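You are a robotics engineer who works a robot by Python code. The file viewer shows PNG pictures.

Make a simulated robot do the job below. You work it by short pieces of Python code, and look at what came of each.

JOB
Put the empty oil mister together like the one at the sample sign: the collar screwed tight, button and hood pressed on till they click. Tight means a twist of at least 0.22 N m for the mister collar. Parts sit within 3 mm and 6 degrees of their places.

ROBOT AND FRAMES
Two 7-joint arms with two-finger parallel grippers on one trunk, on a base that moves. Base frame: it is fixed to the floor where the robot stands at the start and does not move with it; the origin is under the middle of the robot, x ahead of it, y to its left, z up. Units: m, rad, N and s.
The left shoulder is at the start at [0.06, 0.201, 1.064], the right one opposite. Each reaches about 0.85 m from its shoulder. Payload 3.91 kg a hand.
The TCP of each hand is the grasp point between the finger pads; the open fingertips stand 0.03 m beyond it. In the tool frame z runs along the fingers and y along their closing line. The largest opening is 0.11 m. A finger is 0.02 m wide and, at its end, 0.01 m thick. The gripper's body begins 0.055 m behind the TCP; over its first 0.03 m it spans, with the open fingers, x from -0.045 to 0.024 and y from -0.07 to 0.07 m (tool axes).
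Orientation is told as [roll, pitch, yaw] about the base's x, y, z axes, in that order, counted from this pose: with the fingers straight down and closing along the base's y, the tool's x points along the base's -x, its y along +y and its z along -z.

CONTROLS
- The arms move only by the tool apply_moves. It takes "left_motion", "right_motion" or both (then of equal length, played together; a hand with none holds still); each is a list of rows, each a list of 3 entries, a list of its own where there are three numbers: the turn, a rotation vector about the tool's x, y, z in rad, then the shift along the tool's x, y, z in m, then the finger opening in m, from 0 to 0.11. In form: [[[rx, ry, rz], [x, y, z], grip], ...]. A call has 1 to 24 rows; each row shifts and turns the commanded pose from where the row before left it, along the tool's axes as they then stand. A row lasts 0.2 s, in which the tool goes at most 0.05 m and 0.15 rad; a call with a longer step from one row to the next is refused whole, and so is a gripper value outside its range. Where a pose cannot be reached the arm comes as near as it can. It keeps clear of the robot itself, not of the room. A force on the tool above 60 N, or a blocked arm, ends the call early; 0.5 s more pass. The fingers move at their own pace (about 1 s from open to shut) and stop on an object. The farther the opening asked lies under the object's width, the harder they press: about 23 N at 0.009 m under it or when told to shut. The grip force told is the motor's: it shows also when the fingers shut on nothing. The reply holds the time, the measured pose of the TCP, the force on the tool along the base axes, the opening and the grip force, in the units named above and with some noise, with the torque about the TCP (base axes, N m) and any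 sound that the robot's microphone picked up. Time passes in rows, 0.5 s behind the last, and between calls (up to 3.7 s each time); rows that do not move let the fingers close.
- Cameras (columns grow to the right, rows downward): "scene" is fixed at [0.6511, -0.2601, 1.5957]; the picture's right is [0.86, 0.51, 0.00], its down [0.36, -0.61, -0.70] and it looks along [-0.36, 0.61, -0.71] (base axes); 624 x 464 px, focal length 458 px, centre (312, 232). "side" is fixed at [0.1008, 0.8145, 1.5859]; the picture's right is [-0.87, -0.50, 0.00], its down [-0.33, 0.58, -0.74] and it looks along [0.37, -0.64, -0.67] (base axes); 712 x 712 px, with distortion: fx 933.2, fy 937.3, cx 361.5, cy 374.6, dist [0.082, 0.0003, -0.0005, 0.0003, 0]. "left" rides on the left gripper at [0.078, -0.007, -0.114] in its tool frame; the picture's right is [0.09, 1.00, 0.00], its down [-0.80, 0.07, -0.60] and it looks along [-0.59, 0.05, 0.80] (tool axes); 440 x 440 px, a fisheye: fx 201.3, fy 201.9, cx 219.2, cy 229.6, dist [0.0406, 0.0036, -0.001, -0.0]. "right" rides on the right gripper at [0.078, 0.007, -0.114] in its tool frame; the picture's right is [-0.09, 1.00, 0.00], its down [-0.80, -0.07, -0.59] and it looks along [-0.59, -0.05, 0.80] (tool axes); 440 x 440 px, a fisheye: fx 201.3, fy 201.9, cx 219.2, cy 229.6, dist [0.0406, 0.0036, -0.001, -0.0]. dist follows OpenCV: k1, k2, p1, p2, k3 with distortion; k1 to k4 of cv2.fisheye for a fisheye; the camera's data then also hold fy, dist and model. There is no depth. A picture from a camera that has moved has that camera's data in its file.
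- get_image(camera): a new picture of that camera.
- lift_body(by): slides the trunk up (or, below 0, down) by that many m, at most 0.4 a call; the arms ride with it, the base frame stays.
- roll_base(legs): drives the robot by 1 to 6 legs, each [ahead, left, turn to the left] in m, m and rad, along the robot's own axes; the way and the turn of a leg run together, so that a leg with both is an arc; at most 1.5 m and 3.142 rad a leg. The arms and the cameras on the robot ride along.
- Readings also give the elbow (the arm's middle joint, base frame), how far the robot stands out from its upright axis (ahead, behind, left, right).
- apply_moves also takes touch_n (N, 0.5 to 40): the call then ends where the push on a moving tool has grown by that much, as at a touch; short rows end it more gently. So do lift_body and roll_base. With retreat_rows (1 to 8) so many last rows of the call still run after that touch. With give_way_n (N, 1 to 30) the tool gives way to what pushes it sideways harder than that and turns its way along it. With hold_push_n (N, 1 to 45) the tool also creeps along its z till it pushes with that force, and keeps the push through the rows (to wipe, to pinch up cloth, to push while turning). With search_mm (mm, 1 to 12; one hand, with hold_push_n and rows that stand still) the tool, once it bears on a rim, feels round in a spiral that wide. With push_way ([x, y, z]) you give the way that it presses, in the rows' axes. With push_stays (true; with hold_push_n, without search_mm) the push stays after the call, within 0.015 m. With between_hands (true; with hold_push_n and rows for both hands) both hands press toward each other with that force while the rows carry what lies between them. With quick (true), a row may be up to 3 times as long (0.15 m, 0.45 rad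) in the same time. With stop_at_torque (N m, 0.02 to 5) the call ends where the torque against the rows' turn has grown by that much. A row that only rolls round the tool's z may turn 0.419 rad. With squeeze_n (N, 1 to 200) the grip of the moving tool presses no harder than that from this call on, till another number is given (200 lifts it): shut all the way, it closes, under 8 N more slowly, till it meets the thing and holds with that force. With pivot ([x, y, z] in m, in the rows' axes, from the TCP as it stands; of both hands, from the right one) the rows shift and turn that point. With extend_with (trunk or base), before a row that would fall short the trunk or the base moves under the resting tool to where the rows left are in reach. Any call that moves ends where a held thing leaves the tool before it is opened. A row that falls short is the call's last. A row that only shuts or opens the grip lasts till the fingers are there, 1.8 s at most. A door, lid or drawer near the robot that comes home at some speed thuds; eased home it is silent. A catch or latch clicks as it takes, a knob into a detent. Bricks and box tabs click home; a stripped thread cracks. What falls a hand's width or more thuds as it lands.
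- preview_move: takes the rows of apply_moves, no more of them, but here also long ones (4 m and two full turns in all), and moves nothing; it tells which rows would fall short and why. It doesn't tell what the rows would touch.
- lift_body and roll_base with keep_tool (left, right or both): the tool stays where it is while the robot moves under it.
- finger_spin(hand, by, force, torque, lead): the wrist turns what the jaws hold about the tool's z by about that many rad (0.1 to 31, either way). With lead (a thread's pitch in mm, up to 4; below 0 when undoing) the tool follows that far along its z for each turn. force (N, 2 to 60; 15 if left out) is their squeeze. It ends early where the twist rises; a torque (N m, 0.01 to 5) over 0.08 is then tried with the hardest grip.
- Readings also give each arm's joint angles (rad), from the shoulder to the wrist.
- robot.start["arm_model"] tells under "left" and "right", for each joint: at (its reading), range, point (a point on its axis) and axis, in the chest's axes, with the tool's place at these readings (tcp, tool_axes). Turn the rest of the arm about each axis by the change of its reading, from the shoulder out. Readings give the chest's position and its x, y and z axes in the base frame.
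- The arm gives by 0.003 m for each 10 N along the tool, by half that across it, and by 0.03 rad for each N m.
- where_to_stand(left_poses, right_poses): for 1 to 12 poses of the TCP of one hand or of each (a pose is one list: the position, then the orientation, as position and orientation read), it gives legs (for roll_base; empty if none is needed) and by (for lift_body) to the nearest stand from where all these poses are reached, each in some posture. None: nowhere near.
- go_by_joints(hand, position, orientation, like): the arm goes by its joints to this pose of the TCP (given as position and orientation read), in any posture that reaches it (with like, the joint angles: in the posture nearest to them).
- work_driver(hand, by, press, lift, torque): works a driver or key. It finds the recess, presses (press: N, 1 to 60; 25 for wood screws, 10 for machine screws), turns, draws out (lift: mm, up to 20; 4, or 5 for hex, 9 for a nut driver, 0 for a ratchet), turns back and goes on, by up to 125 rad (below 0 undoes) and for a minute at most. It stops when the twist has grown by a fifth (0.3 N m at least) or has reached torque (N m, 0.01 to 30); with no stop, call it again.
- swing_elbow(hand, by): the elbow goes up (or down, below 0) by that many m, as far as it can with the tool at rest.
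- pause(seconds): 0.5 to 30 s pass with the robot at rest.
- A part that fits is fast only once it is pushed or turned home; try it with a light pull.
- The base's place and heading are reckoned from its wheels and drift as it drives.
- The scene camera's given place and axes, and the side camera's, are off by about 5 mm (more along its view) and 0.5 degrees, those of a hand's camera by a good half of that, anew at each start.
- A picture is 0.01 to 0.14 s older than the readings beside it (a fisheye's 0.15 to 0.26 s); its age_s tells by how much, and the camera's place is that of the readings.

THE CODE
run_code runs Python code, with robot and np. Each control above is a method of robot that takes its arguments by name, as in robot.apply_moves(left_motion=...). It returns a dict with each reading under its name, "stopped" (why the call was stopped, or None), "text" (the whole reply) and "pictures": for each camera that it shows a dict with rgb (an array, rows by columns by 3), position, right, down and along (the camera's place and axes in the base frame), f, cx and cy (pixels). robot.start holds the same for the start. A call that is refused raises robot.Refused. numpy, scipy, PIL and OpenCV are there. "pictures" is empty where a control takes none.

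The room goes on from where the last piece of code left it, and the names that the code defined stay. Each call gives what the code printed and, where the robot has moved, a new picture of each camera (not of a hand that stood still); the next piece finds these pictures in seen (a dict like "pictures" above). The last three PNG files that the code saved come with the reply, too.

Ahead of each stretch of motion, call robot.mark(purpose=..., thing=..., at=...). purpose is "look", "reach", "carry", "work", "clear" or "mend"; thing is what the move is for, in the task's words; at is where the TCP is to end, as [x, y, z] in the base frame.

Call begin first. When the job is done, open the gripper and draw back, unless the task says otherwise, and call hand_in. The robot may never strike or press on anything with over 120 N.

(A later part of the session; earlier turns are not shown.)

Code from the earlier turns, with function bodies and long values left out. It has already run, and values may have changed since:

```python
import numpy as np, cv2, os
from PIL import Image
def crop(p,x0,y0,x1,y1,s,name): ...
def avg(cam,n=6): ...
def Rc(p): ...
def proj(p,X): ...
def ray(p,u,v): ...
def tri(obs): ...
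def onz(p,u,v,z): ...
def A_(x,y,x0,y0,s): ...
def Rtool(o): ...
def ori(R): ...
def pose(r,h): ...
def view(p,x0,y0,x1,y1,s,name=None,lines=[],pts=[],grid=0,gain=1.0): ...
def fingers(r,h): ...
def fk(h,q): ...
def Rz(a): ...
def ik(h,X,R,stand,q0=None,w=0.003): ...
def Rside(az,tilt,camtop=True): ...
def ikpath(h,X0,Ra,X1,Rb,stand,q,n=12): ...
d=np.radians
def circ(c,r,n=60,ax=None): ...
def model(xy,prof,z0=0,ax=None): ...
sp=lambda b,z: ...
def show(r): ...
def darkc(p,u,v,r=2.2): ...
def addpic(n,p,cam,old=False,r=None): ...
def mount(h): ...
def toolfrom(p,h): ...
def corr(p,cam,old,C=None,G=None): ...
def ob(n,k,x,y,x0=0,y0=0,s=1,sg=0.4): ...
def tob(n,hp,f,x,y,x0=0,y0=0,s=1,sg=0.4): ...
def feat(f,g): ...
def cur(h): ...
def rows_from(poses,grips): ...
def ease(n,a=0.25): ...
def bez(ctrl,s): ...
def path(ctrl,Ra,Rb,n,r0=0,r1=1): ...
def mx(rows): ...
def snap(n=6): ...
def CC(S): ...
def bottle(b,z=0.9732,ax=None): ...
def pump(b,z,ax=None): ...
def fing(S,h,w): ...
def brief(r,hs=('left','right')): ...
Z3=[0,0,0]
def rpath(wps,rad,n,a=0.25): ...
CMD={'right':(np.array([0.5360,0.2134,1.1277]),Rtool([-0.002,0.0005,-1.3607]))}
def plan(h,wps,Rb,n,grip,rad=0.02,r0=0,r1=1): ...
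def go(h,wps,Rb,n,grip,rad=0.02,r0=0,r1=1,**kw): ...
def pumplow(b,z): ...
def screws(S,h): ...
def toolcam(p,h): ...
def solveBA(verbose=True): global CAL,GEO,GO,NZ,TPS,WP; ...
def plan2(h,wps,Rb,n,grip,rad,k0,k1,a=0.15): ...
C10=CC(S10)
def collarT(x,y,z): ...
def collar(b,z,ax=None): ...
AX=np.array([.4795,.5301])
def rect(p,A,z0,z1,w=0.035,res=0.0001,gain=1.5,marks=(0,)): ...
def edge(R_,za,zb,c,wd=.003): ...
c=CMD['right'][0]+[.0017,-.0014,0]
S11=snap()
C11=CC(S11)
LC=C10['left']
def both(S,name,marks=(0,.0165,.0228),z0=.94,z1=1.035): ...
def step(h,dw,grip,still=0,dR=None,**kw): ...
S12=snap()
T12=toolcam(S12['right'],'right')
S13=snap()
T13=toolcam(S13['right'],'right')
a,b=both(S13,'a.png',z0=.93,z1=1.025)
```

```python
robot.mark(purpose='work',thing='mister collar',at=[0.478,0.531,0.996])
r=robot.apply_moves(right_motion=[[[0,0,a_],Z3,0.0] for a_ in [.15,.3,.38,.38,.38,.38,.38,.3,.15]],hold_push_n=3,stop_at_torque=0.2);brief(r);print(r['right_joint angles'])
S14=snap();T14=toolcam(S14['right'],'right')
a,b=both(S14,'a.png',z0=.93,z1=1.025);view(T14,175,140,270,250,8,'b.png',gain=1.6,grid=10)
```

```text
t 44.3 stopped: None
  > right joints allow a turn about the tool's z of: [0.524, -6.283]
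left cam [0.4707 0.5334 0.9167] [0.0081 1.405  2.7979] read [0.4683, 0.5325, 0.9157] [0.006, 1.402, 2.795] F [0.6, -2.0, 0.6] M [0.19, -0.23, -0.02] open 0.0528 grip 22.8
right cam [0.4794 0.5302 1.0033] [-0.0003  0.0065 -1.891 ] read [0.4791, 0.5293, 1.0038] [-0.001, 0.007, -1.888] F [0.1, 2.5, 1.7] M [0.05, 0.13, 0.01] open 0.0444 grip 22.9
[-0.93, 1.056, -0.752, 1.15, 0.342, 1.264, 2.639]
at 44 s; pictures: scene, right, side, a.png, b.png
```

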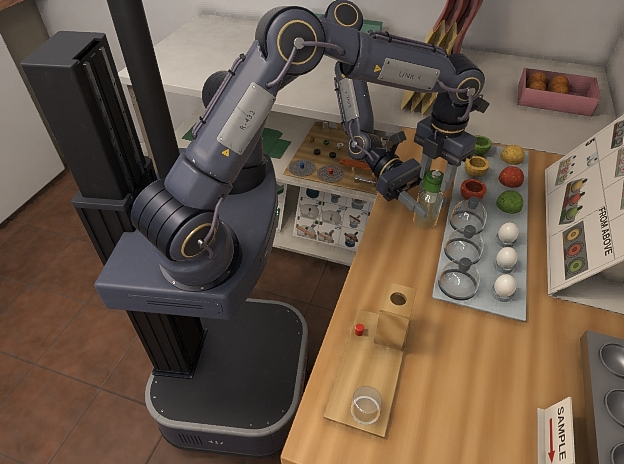

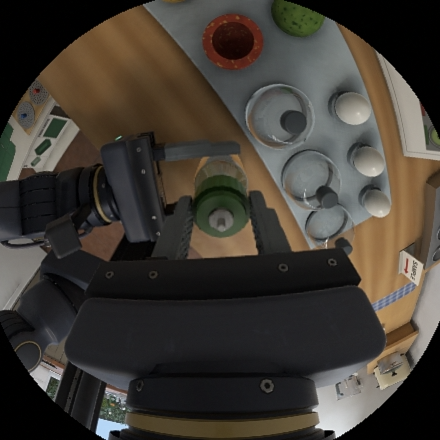

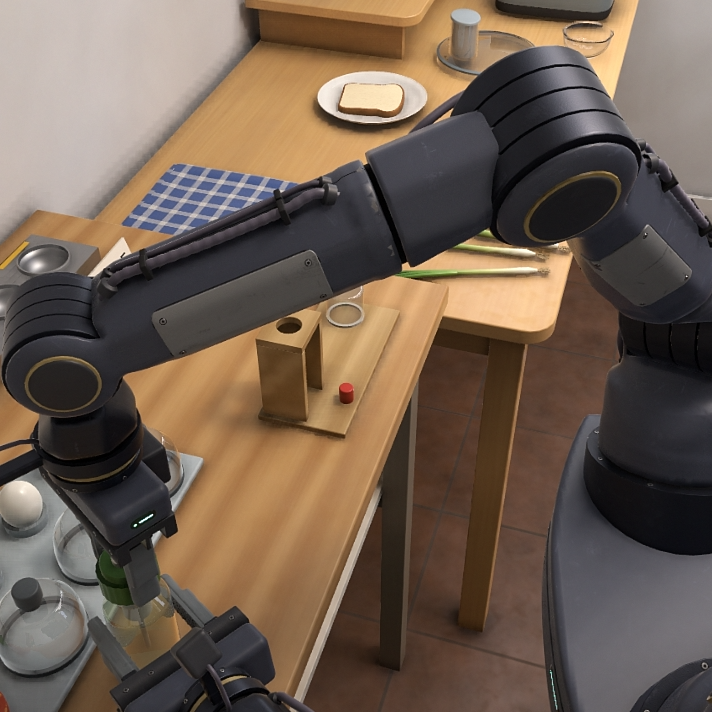

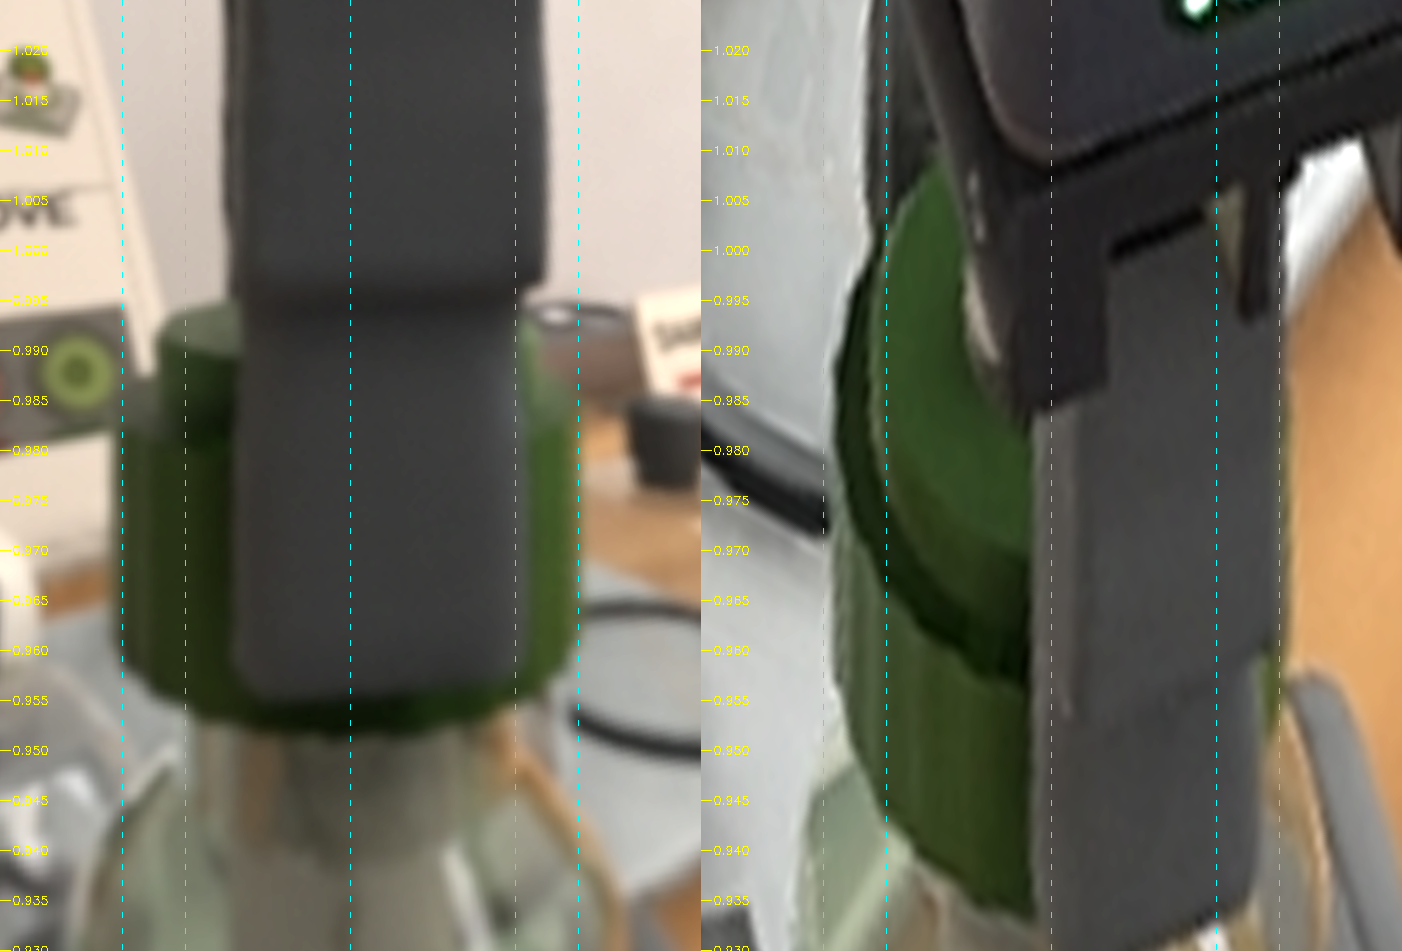

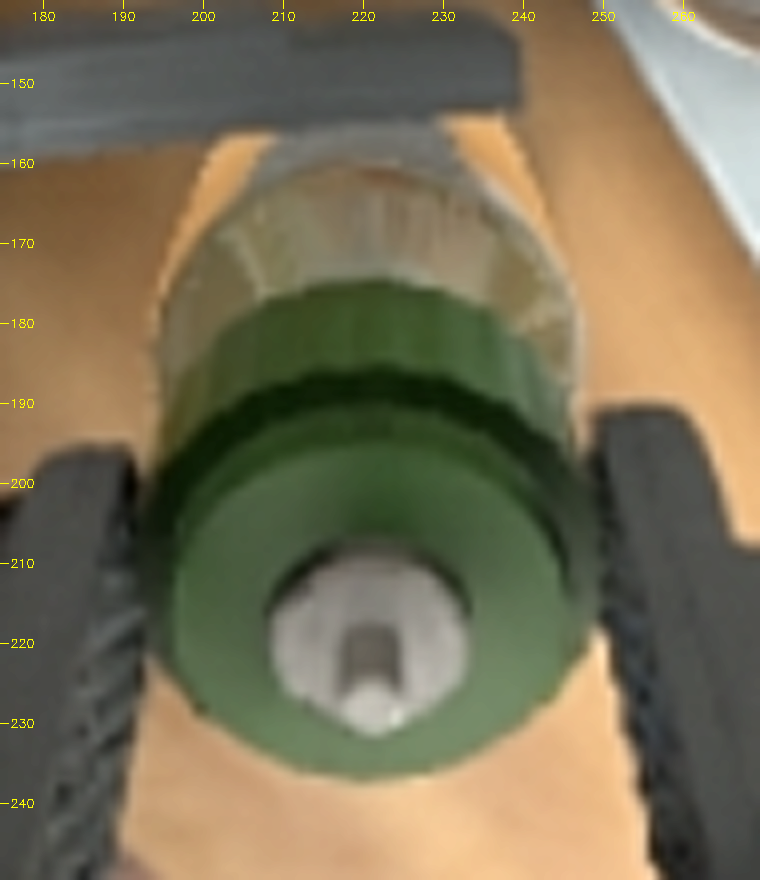

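```python
robot.mark(purpose='work',thing='mister collar',at=[0.478,0.531,0.997])
r=robot.finger_spin(hand='right',by=20,force=15,torque=0.31,lead=3.0);brief(r);print(r['right_joint angles'])
S15=snap();T15=toolcam(S15['right'],'right')
a,b=both(S15,'a.png',z0=.93,z1=1.025);view(T15,175,140,270,250,8,'b.png',gain=1.6,grid=10)
```

```text
t 86.6 stopped: the twist at the wrist rose to the torque asked for
  > fingers rolled: 12.968
  > strokes: 7
  > stopped: the twist at the wrist rose to the torque asked for
left cam [0.4681 0.5338 0.9158] [0.0535 1.3989 2.8432] read [0.4682, 0.533, 0.9159] [0.054, 1.397, 2.843] F [-0.5, -0.6, -1.2] M [0.02, -0.01, 0.01] open 0.0529 grip 22.7
right cam [0.4778 0.5318 0.9971] [-0.0082  0.0043  0.8297] read [0.4778, 0.5311, 0.997] [-0.011, 0.004, 0.831] F [-0.3, -0.6, -0.1] M [-0.01, 0.0, -0.02] open 0.068 grip 0.1
[-0.604, 0.949, -0.072, 1.145, -0.258, 1.251, 0.269]
at 87 s; pictures: scene, right, side, a.png, b.png
```

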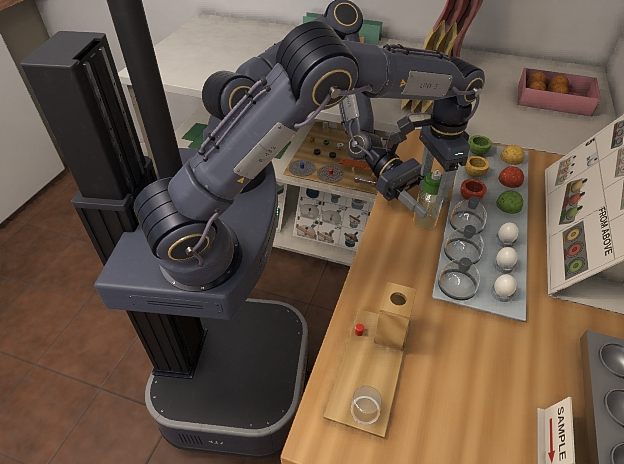

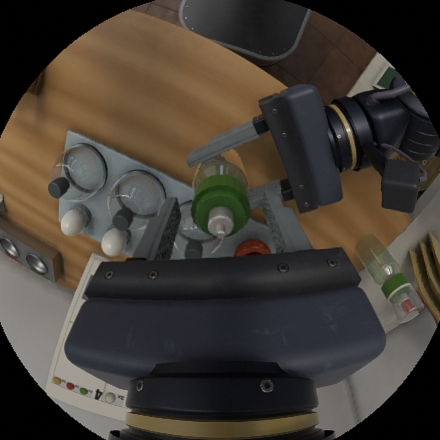

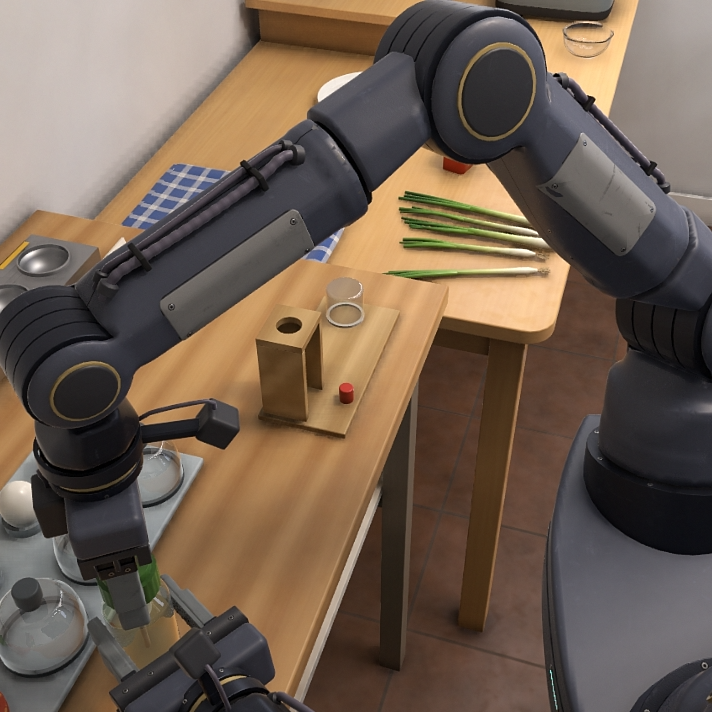

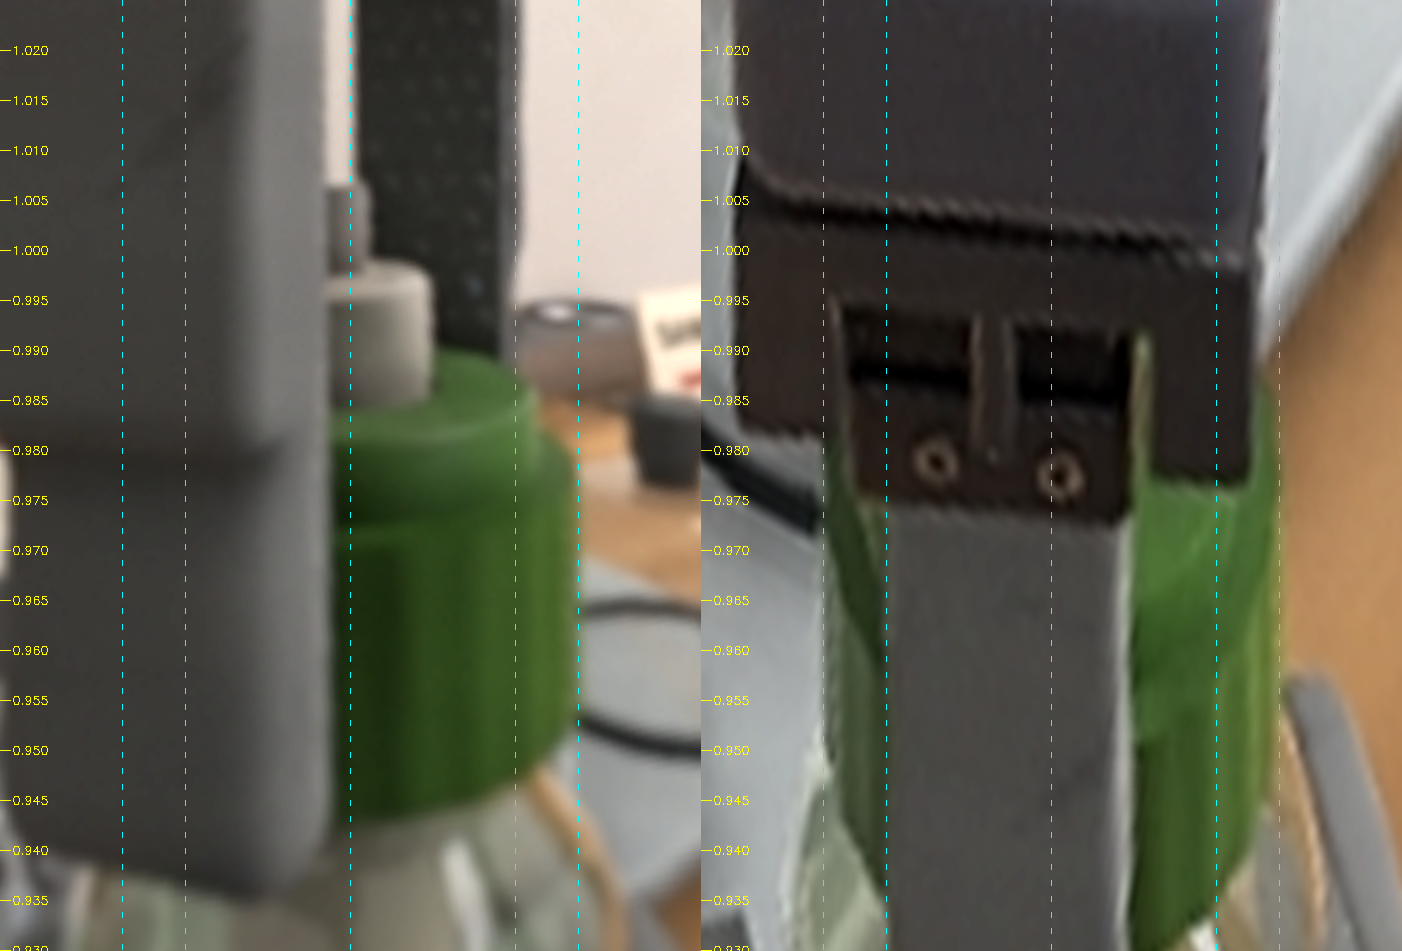

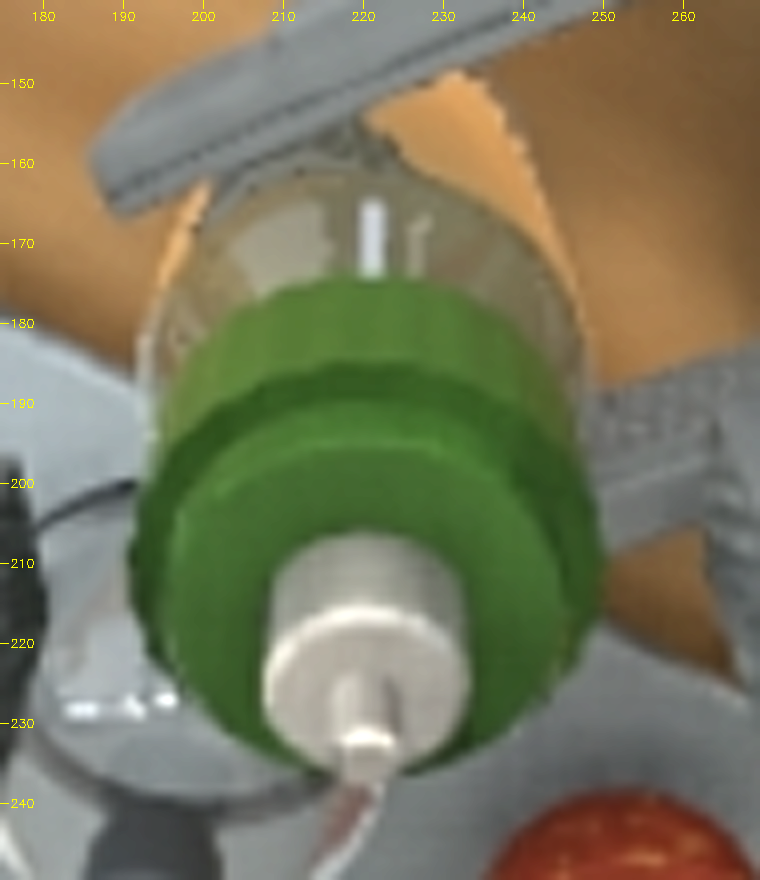

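```python
CMD['right']=(np.array([0.4780,0.5313,0.997]),Rtool([-0.009,0.004,0.830]))
RB=Rtool([0,d(-20),d(12.4)]);gpt=np.array([0.4868,0.1849,0.8660+0.0145]);gB=gpt-0.022*RB[:,2];preB=gB+[0,0,.028];print(gB)
c=CMD['right'][0]
poses,rows=plan2('right',[[c[0],c[1],1.085],[preB[0],preB[1],1.03],preB],RB,22,np.r_[[.068]*5,np.linspace(.064,.036,8),[.036]*9],[(.035,.04),(.05,.05)],4,17,a=.25)
print(mx(rows));pv=robot.preview_move(right_motion=rows)['text'];print(pv)
if 'every row' in pv:
    robot.mark(purpose='reach',thing='mister button',at=preB.tolist())
    r=robot.apply_moves(right_motion=rows+[[Z3,Z3,.036]]*2);CMD['right']=poses[-1];brief(r);print(CMD['right'][0],ori(RB))
    S16=snap();C16=CC(S16);T16=toolcam(S16['right'],'right')
    def button(b,z,ax=None): return model(b,[(0,.008),(-.0185,.008)],z,ax)
    view(C16['right'],170,130,280,240,8,'a.png',button(WP['button'],.8846),pts=WP.values(),gain=1.5,grid=10)
    view(C16['side'],300,260,430,420,6,'b.png',fing(S16,'right',.036)+button(WP['button'],.8846),pts=screws(S16,'right'),gain=1.4)
    a,b=both(S16,'c.png',z0=.93,z1=1.025,marks=(0,.009,.0228))
```

```text
[0.4795 0.1833 0.9012]
(np.float64(0.05831527178882623), np.float64(0.028201038012750604))
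every row is in reach
t 92.6 stopped: None
  > right joints allow a turn about the tool's z of: [4.189, -4.189]
left cam [0.4692 0.5337 0.916 ] [0.0471 1.3994 2.8378] read [0.4685, 0.5324, 0.9159] [0.047, 1.397, 2.838] F [-0.3, 0.5, 0.1] M [0.02, 0.02, -0.01] open 0.0529 grip 22.8
right cam [0.4799 0.1834 0.9284] [ 0.0024 -0.3492  0.2131] read [0.4798, 0.1825, 0.9288] [0.0, -0.35, 0.212] F [-1.3, 0.0, 0.2] M [0.02, 0.04, 0.0] open 0.0354 grip 0.0
[0.4795 0.1833 0.9292] [ 0.     -0.3491  0.2164]
at 93 s; pictures: scene, right, side, a.png, b.png, c.png
```

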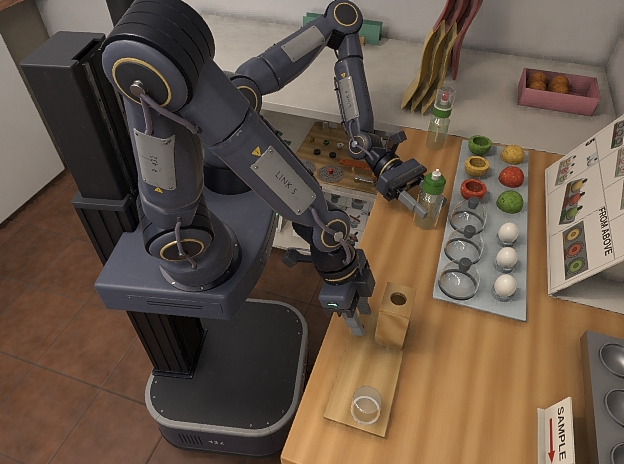

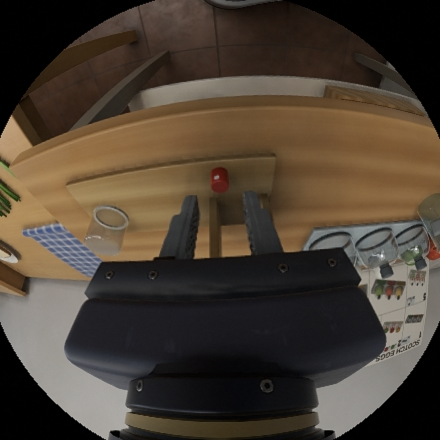

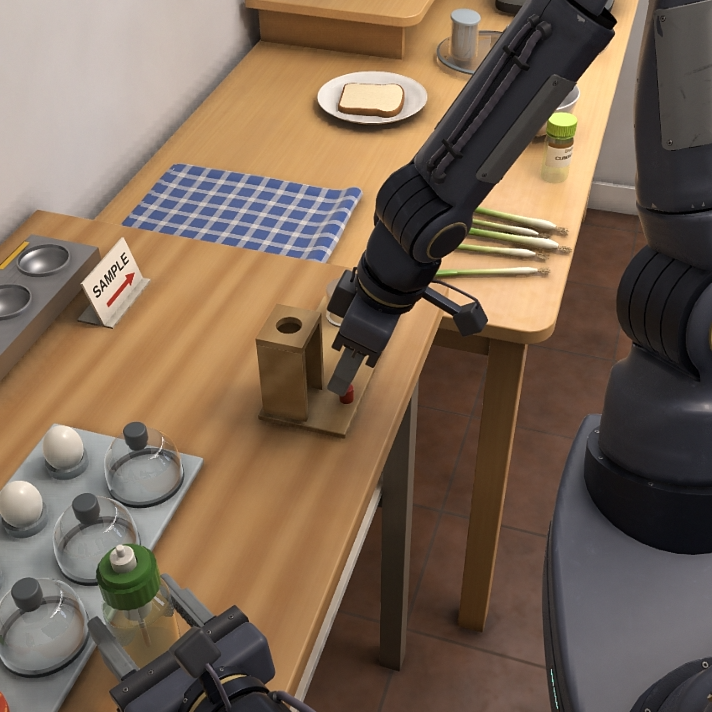

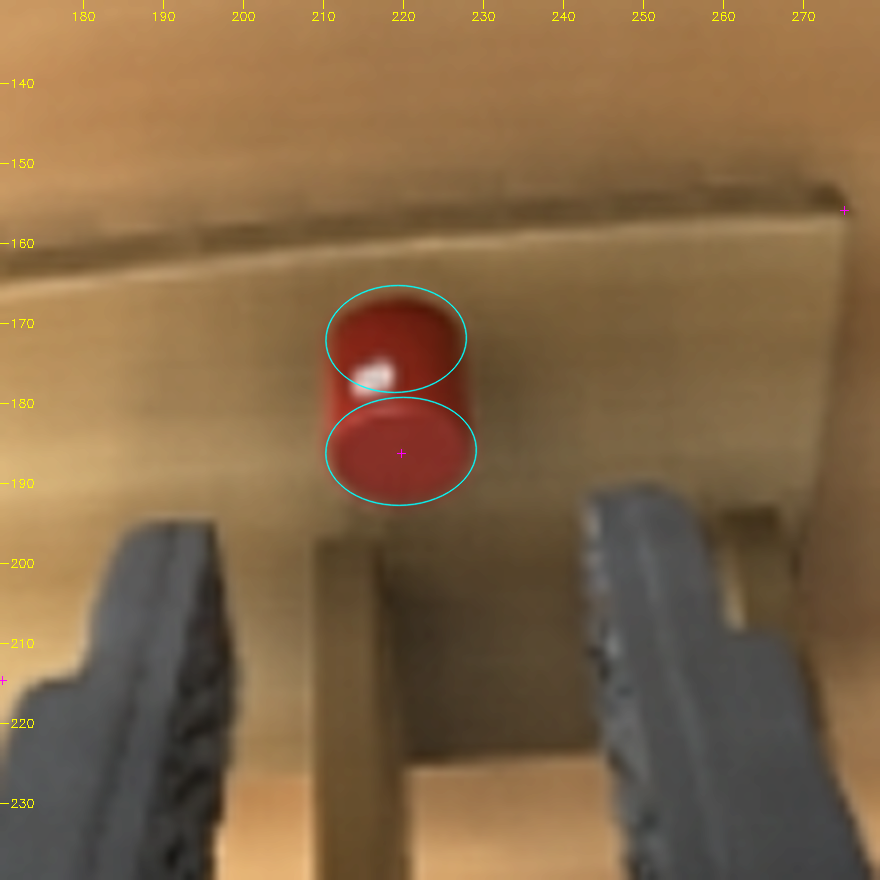

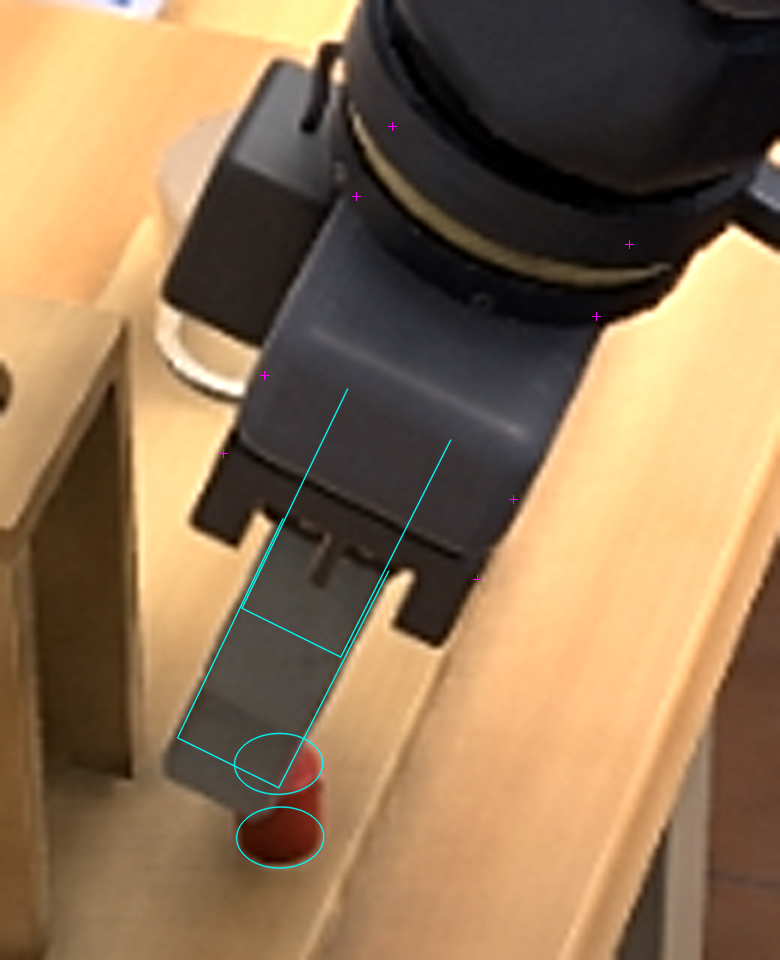

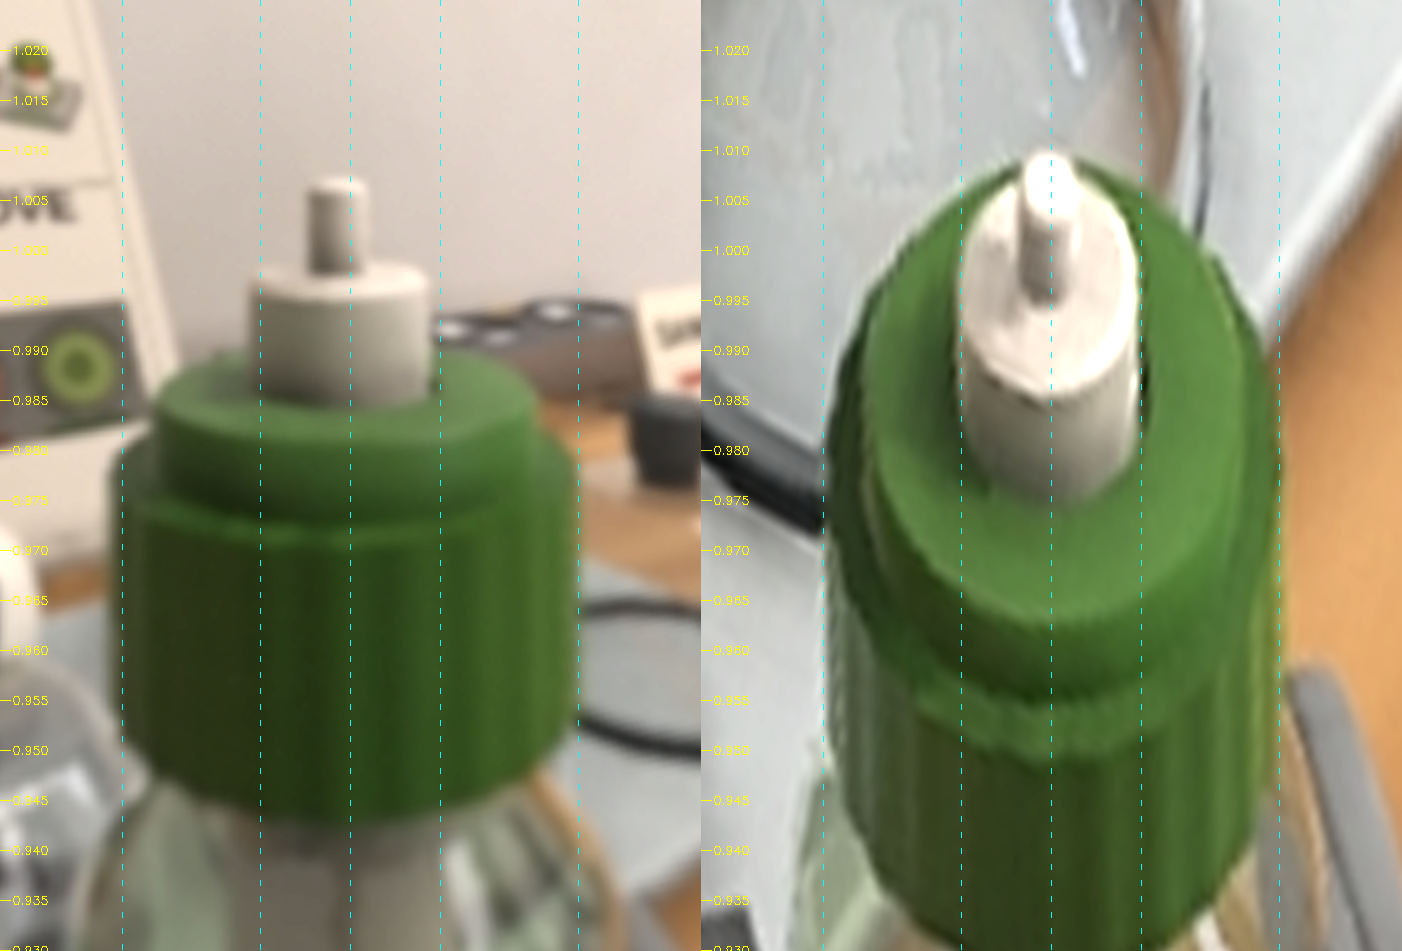

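```python
g2=gB+[0,0,.001]-.001*RB[:,1]
robot.mark(purpose='reach',thing='mister button',at=g2.tolist())
poses,rows=plan('right',[g2],RB,5,[.036,.036,.033,.03,.027])
r=robot.apply_moves(right_motion=rows+[[Z3,Z3,0.0]]);CMD['right']=poses[-1];brief(r);print(CMD['right'][0])
S17=snap();C17=CC(S17);T17=toolcam(S17['right'],'right')
upT=RB.T@[0,0,1.]
def buttonT(b): return [circ(np.array(b)+upT*h,.008,ax=upT) for h in(0,.018)]
bT=RB.T@(np.array([.4868,.1849,.866])-g2);bT[1]=0;print(bT)
view(T17,190,180,250,240,14,'a.png',buttonT(bT),gain=1.7,grid=10)
view(CC(S15)['right'],340,230,430,340,9,'b.png',gain=1.7,grid=10)
```

```text
t 94.7 stopped: None
  > right joints allow a turn about the tool's z of: [4.189, -4.363]
left cam [0.4692 0.5337 0.916 ] [0.0467 1.3995 2.8374] read [0.4685, 0.5324, 0.9159] [0.047, 1.397, 2.838] F [-0.3, -0.4, 0.3] M [0.02, 0.02, -0.01] open 0.0529 grip 22.7
right cam [0.4783 0.1825 0.9022] [-0.0045 -0.3482  0.2156] read [0.4767, 0.1816, 0.9035] [-0.005, -0.348, 0.218] F [0.0, 1.2, 0.1] M [0.01, 0.01, 0.0] open 0.0149 grip 23.3
[0.4797 0.1823 0.9022]
[0.0053 0.     0.0366]
at 95 s; pictures: scene, right, side, a.png, b.png
```

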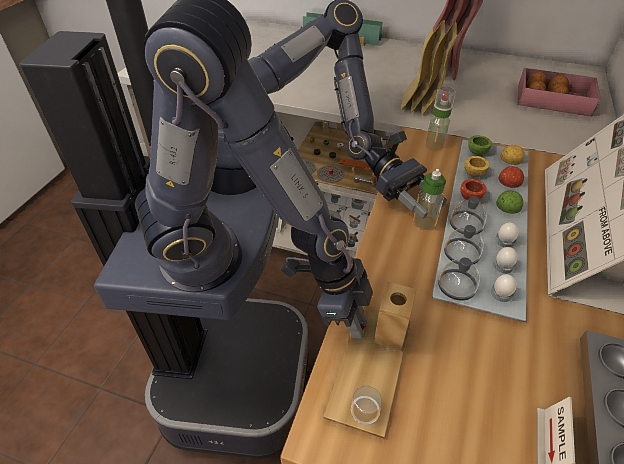

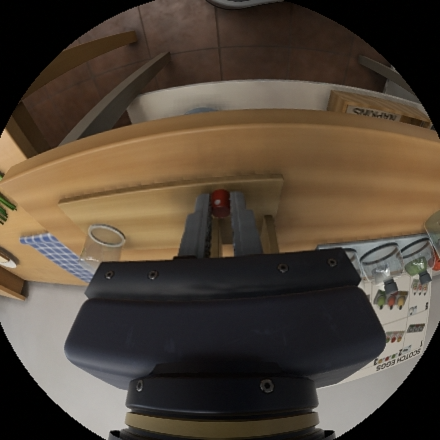

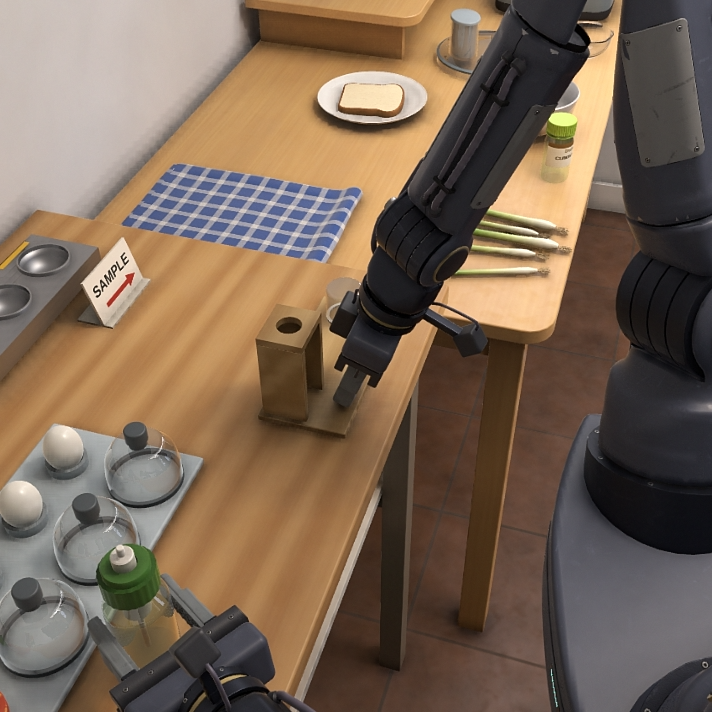

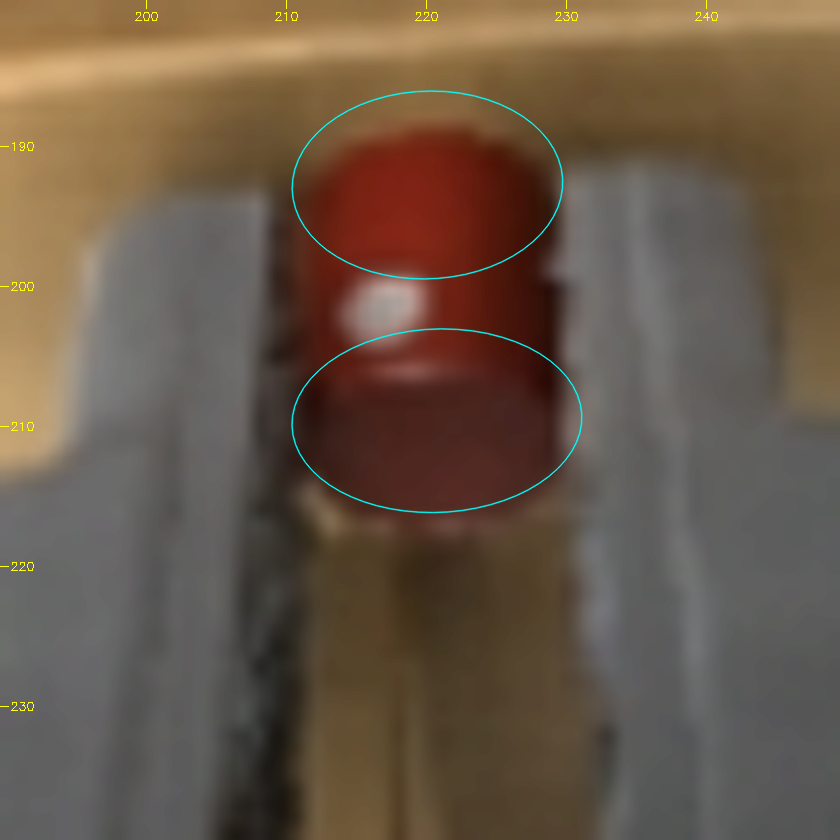

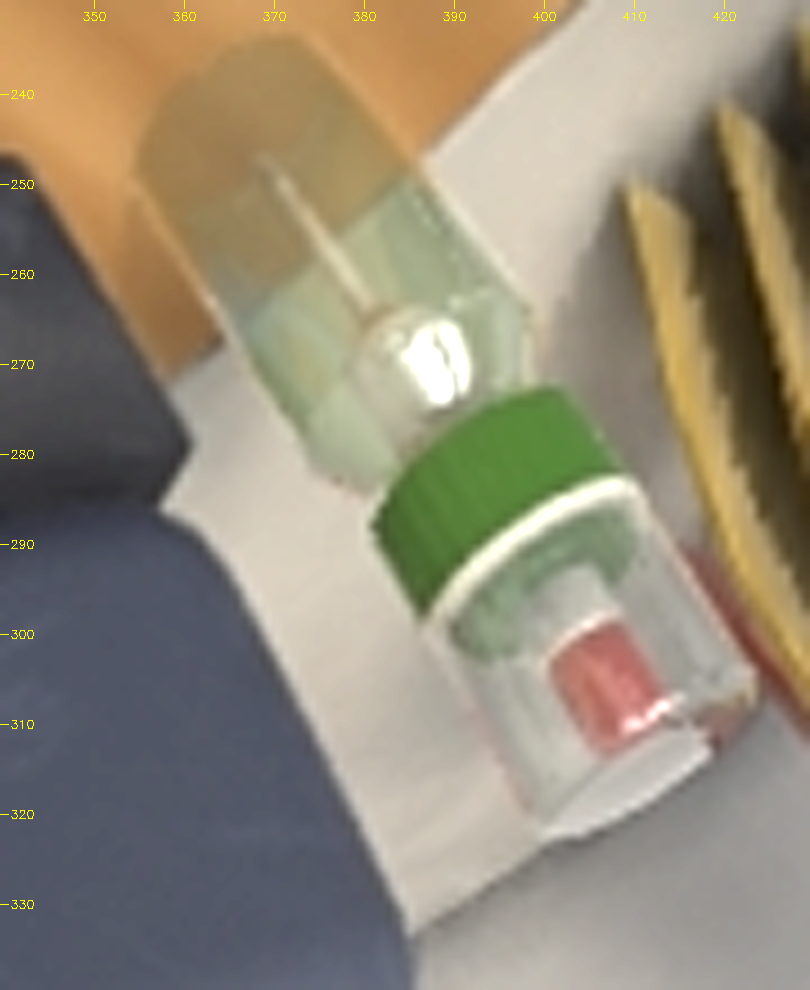

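```python
bT=np.array([.0032,0,.0368]);RB2=Rtool([0,d(-20),d(55)])
endB=np.array([.4785,.531,1.0125])-RB2@bT;c=CMD['right'][0];print(endB)
poses,rows=plan2('right',[[c[0]-.008,c[1],1.045],[endB[0],endB[1],1.09],endB],RB2,21,0,[(.04,.05),(.06,.028)],6,18,a=.25)
print(mx(rows));pv=robot.preview_move(right_motion=rows)['text'];print(pv)
if 'every row' in pv:
    robot.mark(purpose='carry',thing='mister button',at=endB.tolist())
    r=robot.apply_moves(right_motion=rows+[[Z3,Z3,0]]*3);CMD['right']=poses[-1];brief(r);print(CMD['right'][0],ori(RB2))
    S18=snap();C18=CC(S18);T18=toolcam(S18['right'],'right')
    view(T18,185,155,255,230,13,'a.png',buttonT(bT),gain=1.5,grid=10)
    a,b=both(S18,'b.png',z0=.955,z1=1.05,marks=(0,.009,.0228))
```

```text
[0.473  0.5232 1.0482]
(np.float64(0.06678235880385522), np.float64(0.02883762192618845))
every row is in reach
t 100.0 stopped: None
  > right joints allow a turn about the tool's z of: [3.665, -3.665]
left cam [0.4681 0.5347 0.9154] [0.0509 1.3991 2.8427] read [0.4683, 0.5329, 0.9159] [0.049, 1.399, 2.838] F [-0.2, 0.0, 0.4] M [0.05, -0.07, 0.02] open 0.0529 grip 22.9
right cam [0.4726 0.5248 1.0468] [-0.007  -0.3502  0.9568] read [0.4718, 0.5235, 1.047] [-0.006, -0.349, 0.96] F [0.1, -0.2, 0.3] M [-0.03, 0.01, -0.02] open 0.0149 grip 23.2
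[0.473  0.5232 1.0482] [ 0.     -0.3491  0.9599]
at 100 s; pictures: scene, right, side, a.png, b.png
```

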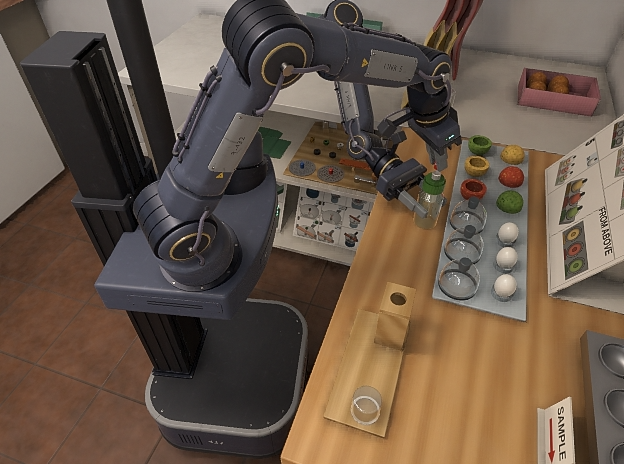

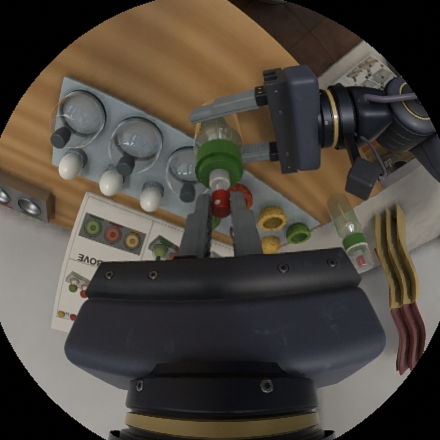

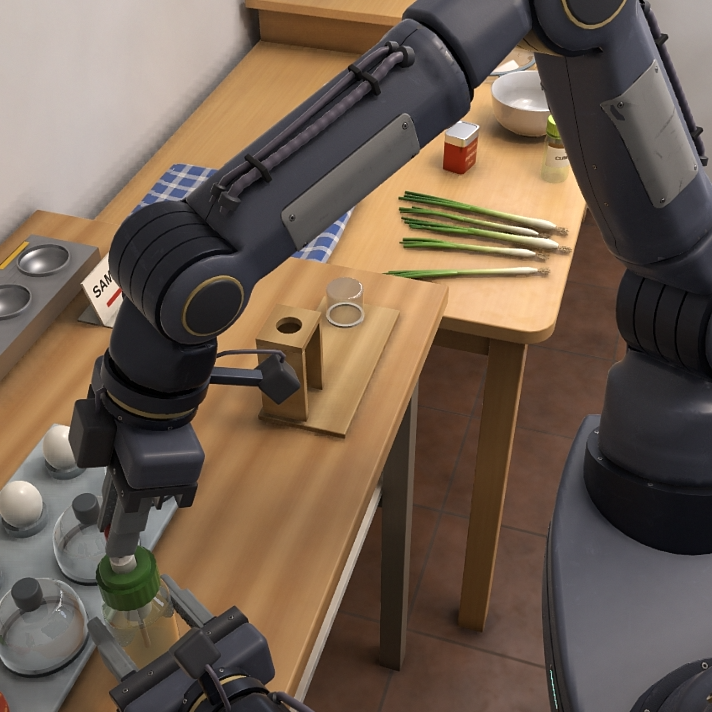

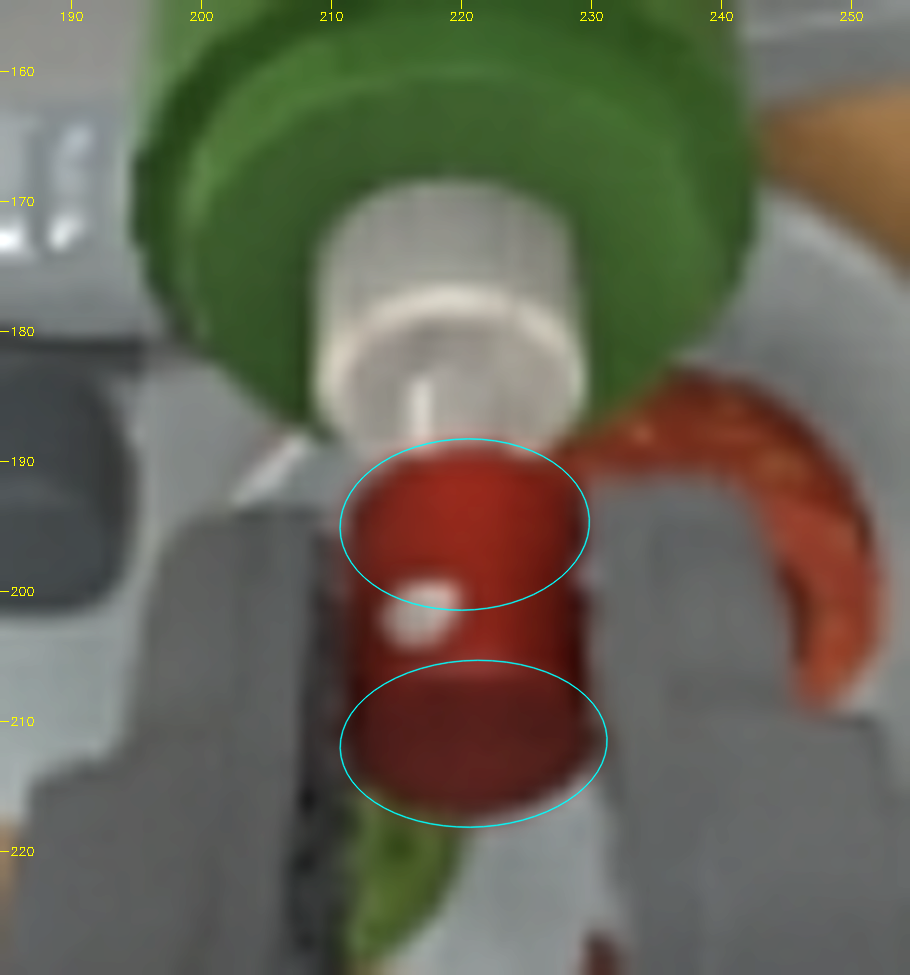

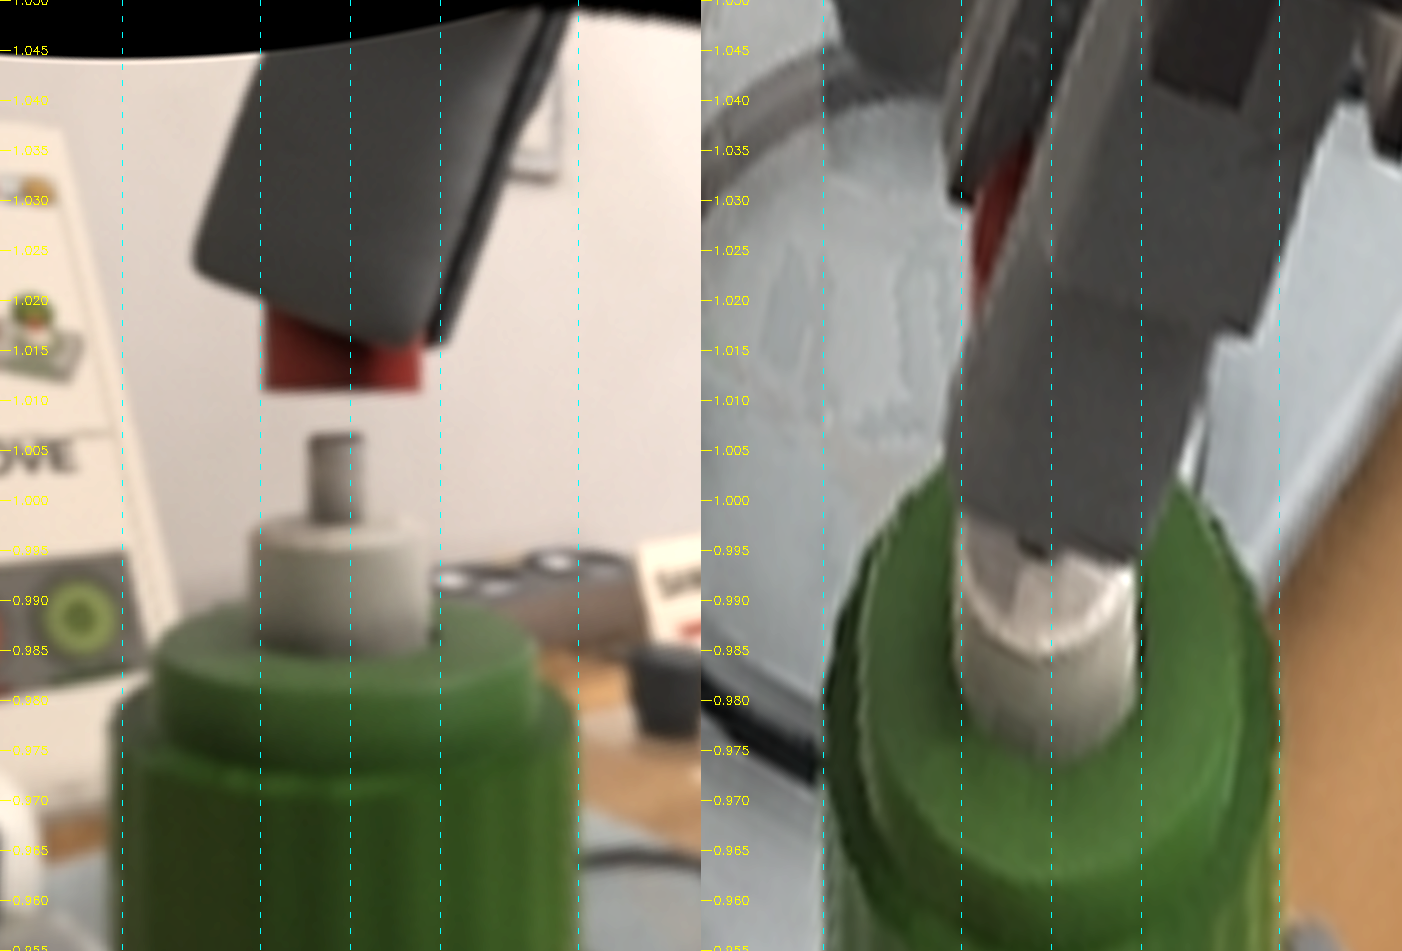

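```python
r=step('right',[[.0005,.0002,-.0015],[.0002,.0001,-.0015]],0,still=1)
S19=snap();T19=toolcam(S19['right'],'right')
view(T19,185,155,255,230,13,'a.png',buttonT(bT)+[circ(bT-upT*.011,.009,ax=upT),circ(bT-upT*.030,.0228,ax=upT)],gain=1.5,grid=10)
a,b=both(S19,'b.png',z0=.975,z1=1.04,marks=(0,.009,.0228))
print('button',edge(a,1.009,1.011,-.009),edge(a,1.009,1.011,.007),'stem',edge(a,1.0,1.005,-.004,.002),edge(a,1.0,1.005,.0015,.0015))
```

```text
t 100.8 stopped: None
  > right joints allow a turn about the tool's z of: [3.665, -3.665]
left cam [0.4681 0.5348 0.9154] [0.0503 1.3989 2.8422] read [0.4683, 0.5329, 0.9159] [0.047, 1.398, 2.839] F [0.2, -0.2, 0.9] M [0.04, -0.03, -0.01] open 0.0529 grip 22.9
right cam [0.4751 0.5245 1.0452] [-0.0051 -0.351   0.9567] read [0.4731, 0.5232, 1.0444] [-0.006, -0.349, 0.96] F [0.4, -0.4, -0.6] M [0.02, -0.01, -0.02] open 0.0149 grip 22.7
cmd [0.4737 0.5235 1.0452]
button -8.7 6.9 stem -4.2 1.4
at 101 s; pictures: scene, right, side, a.png, b.png
```

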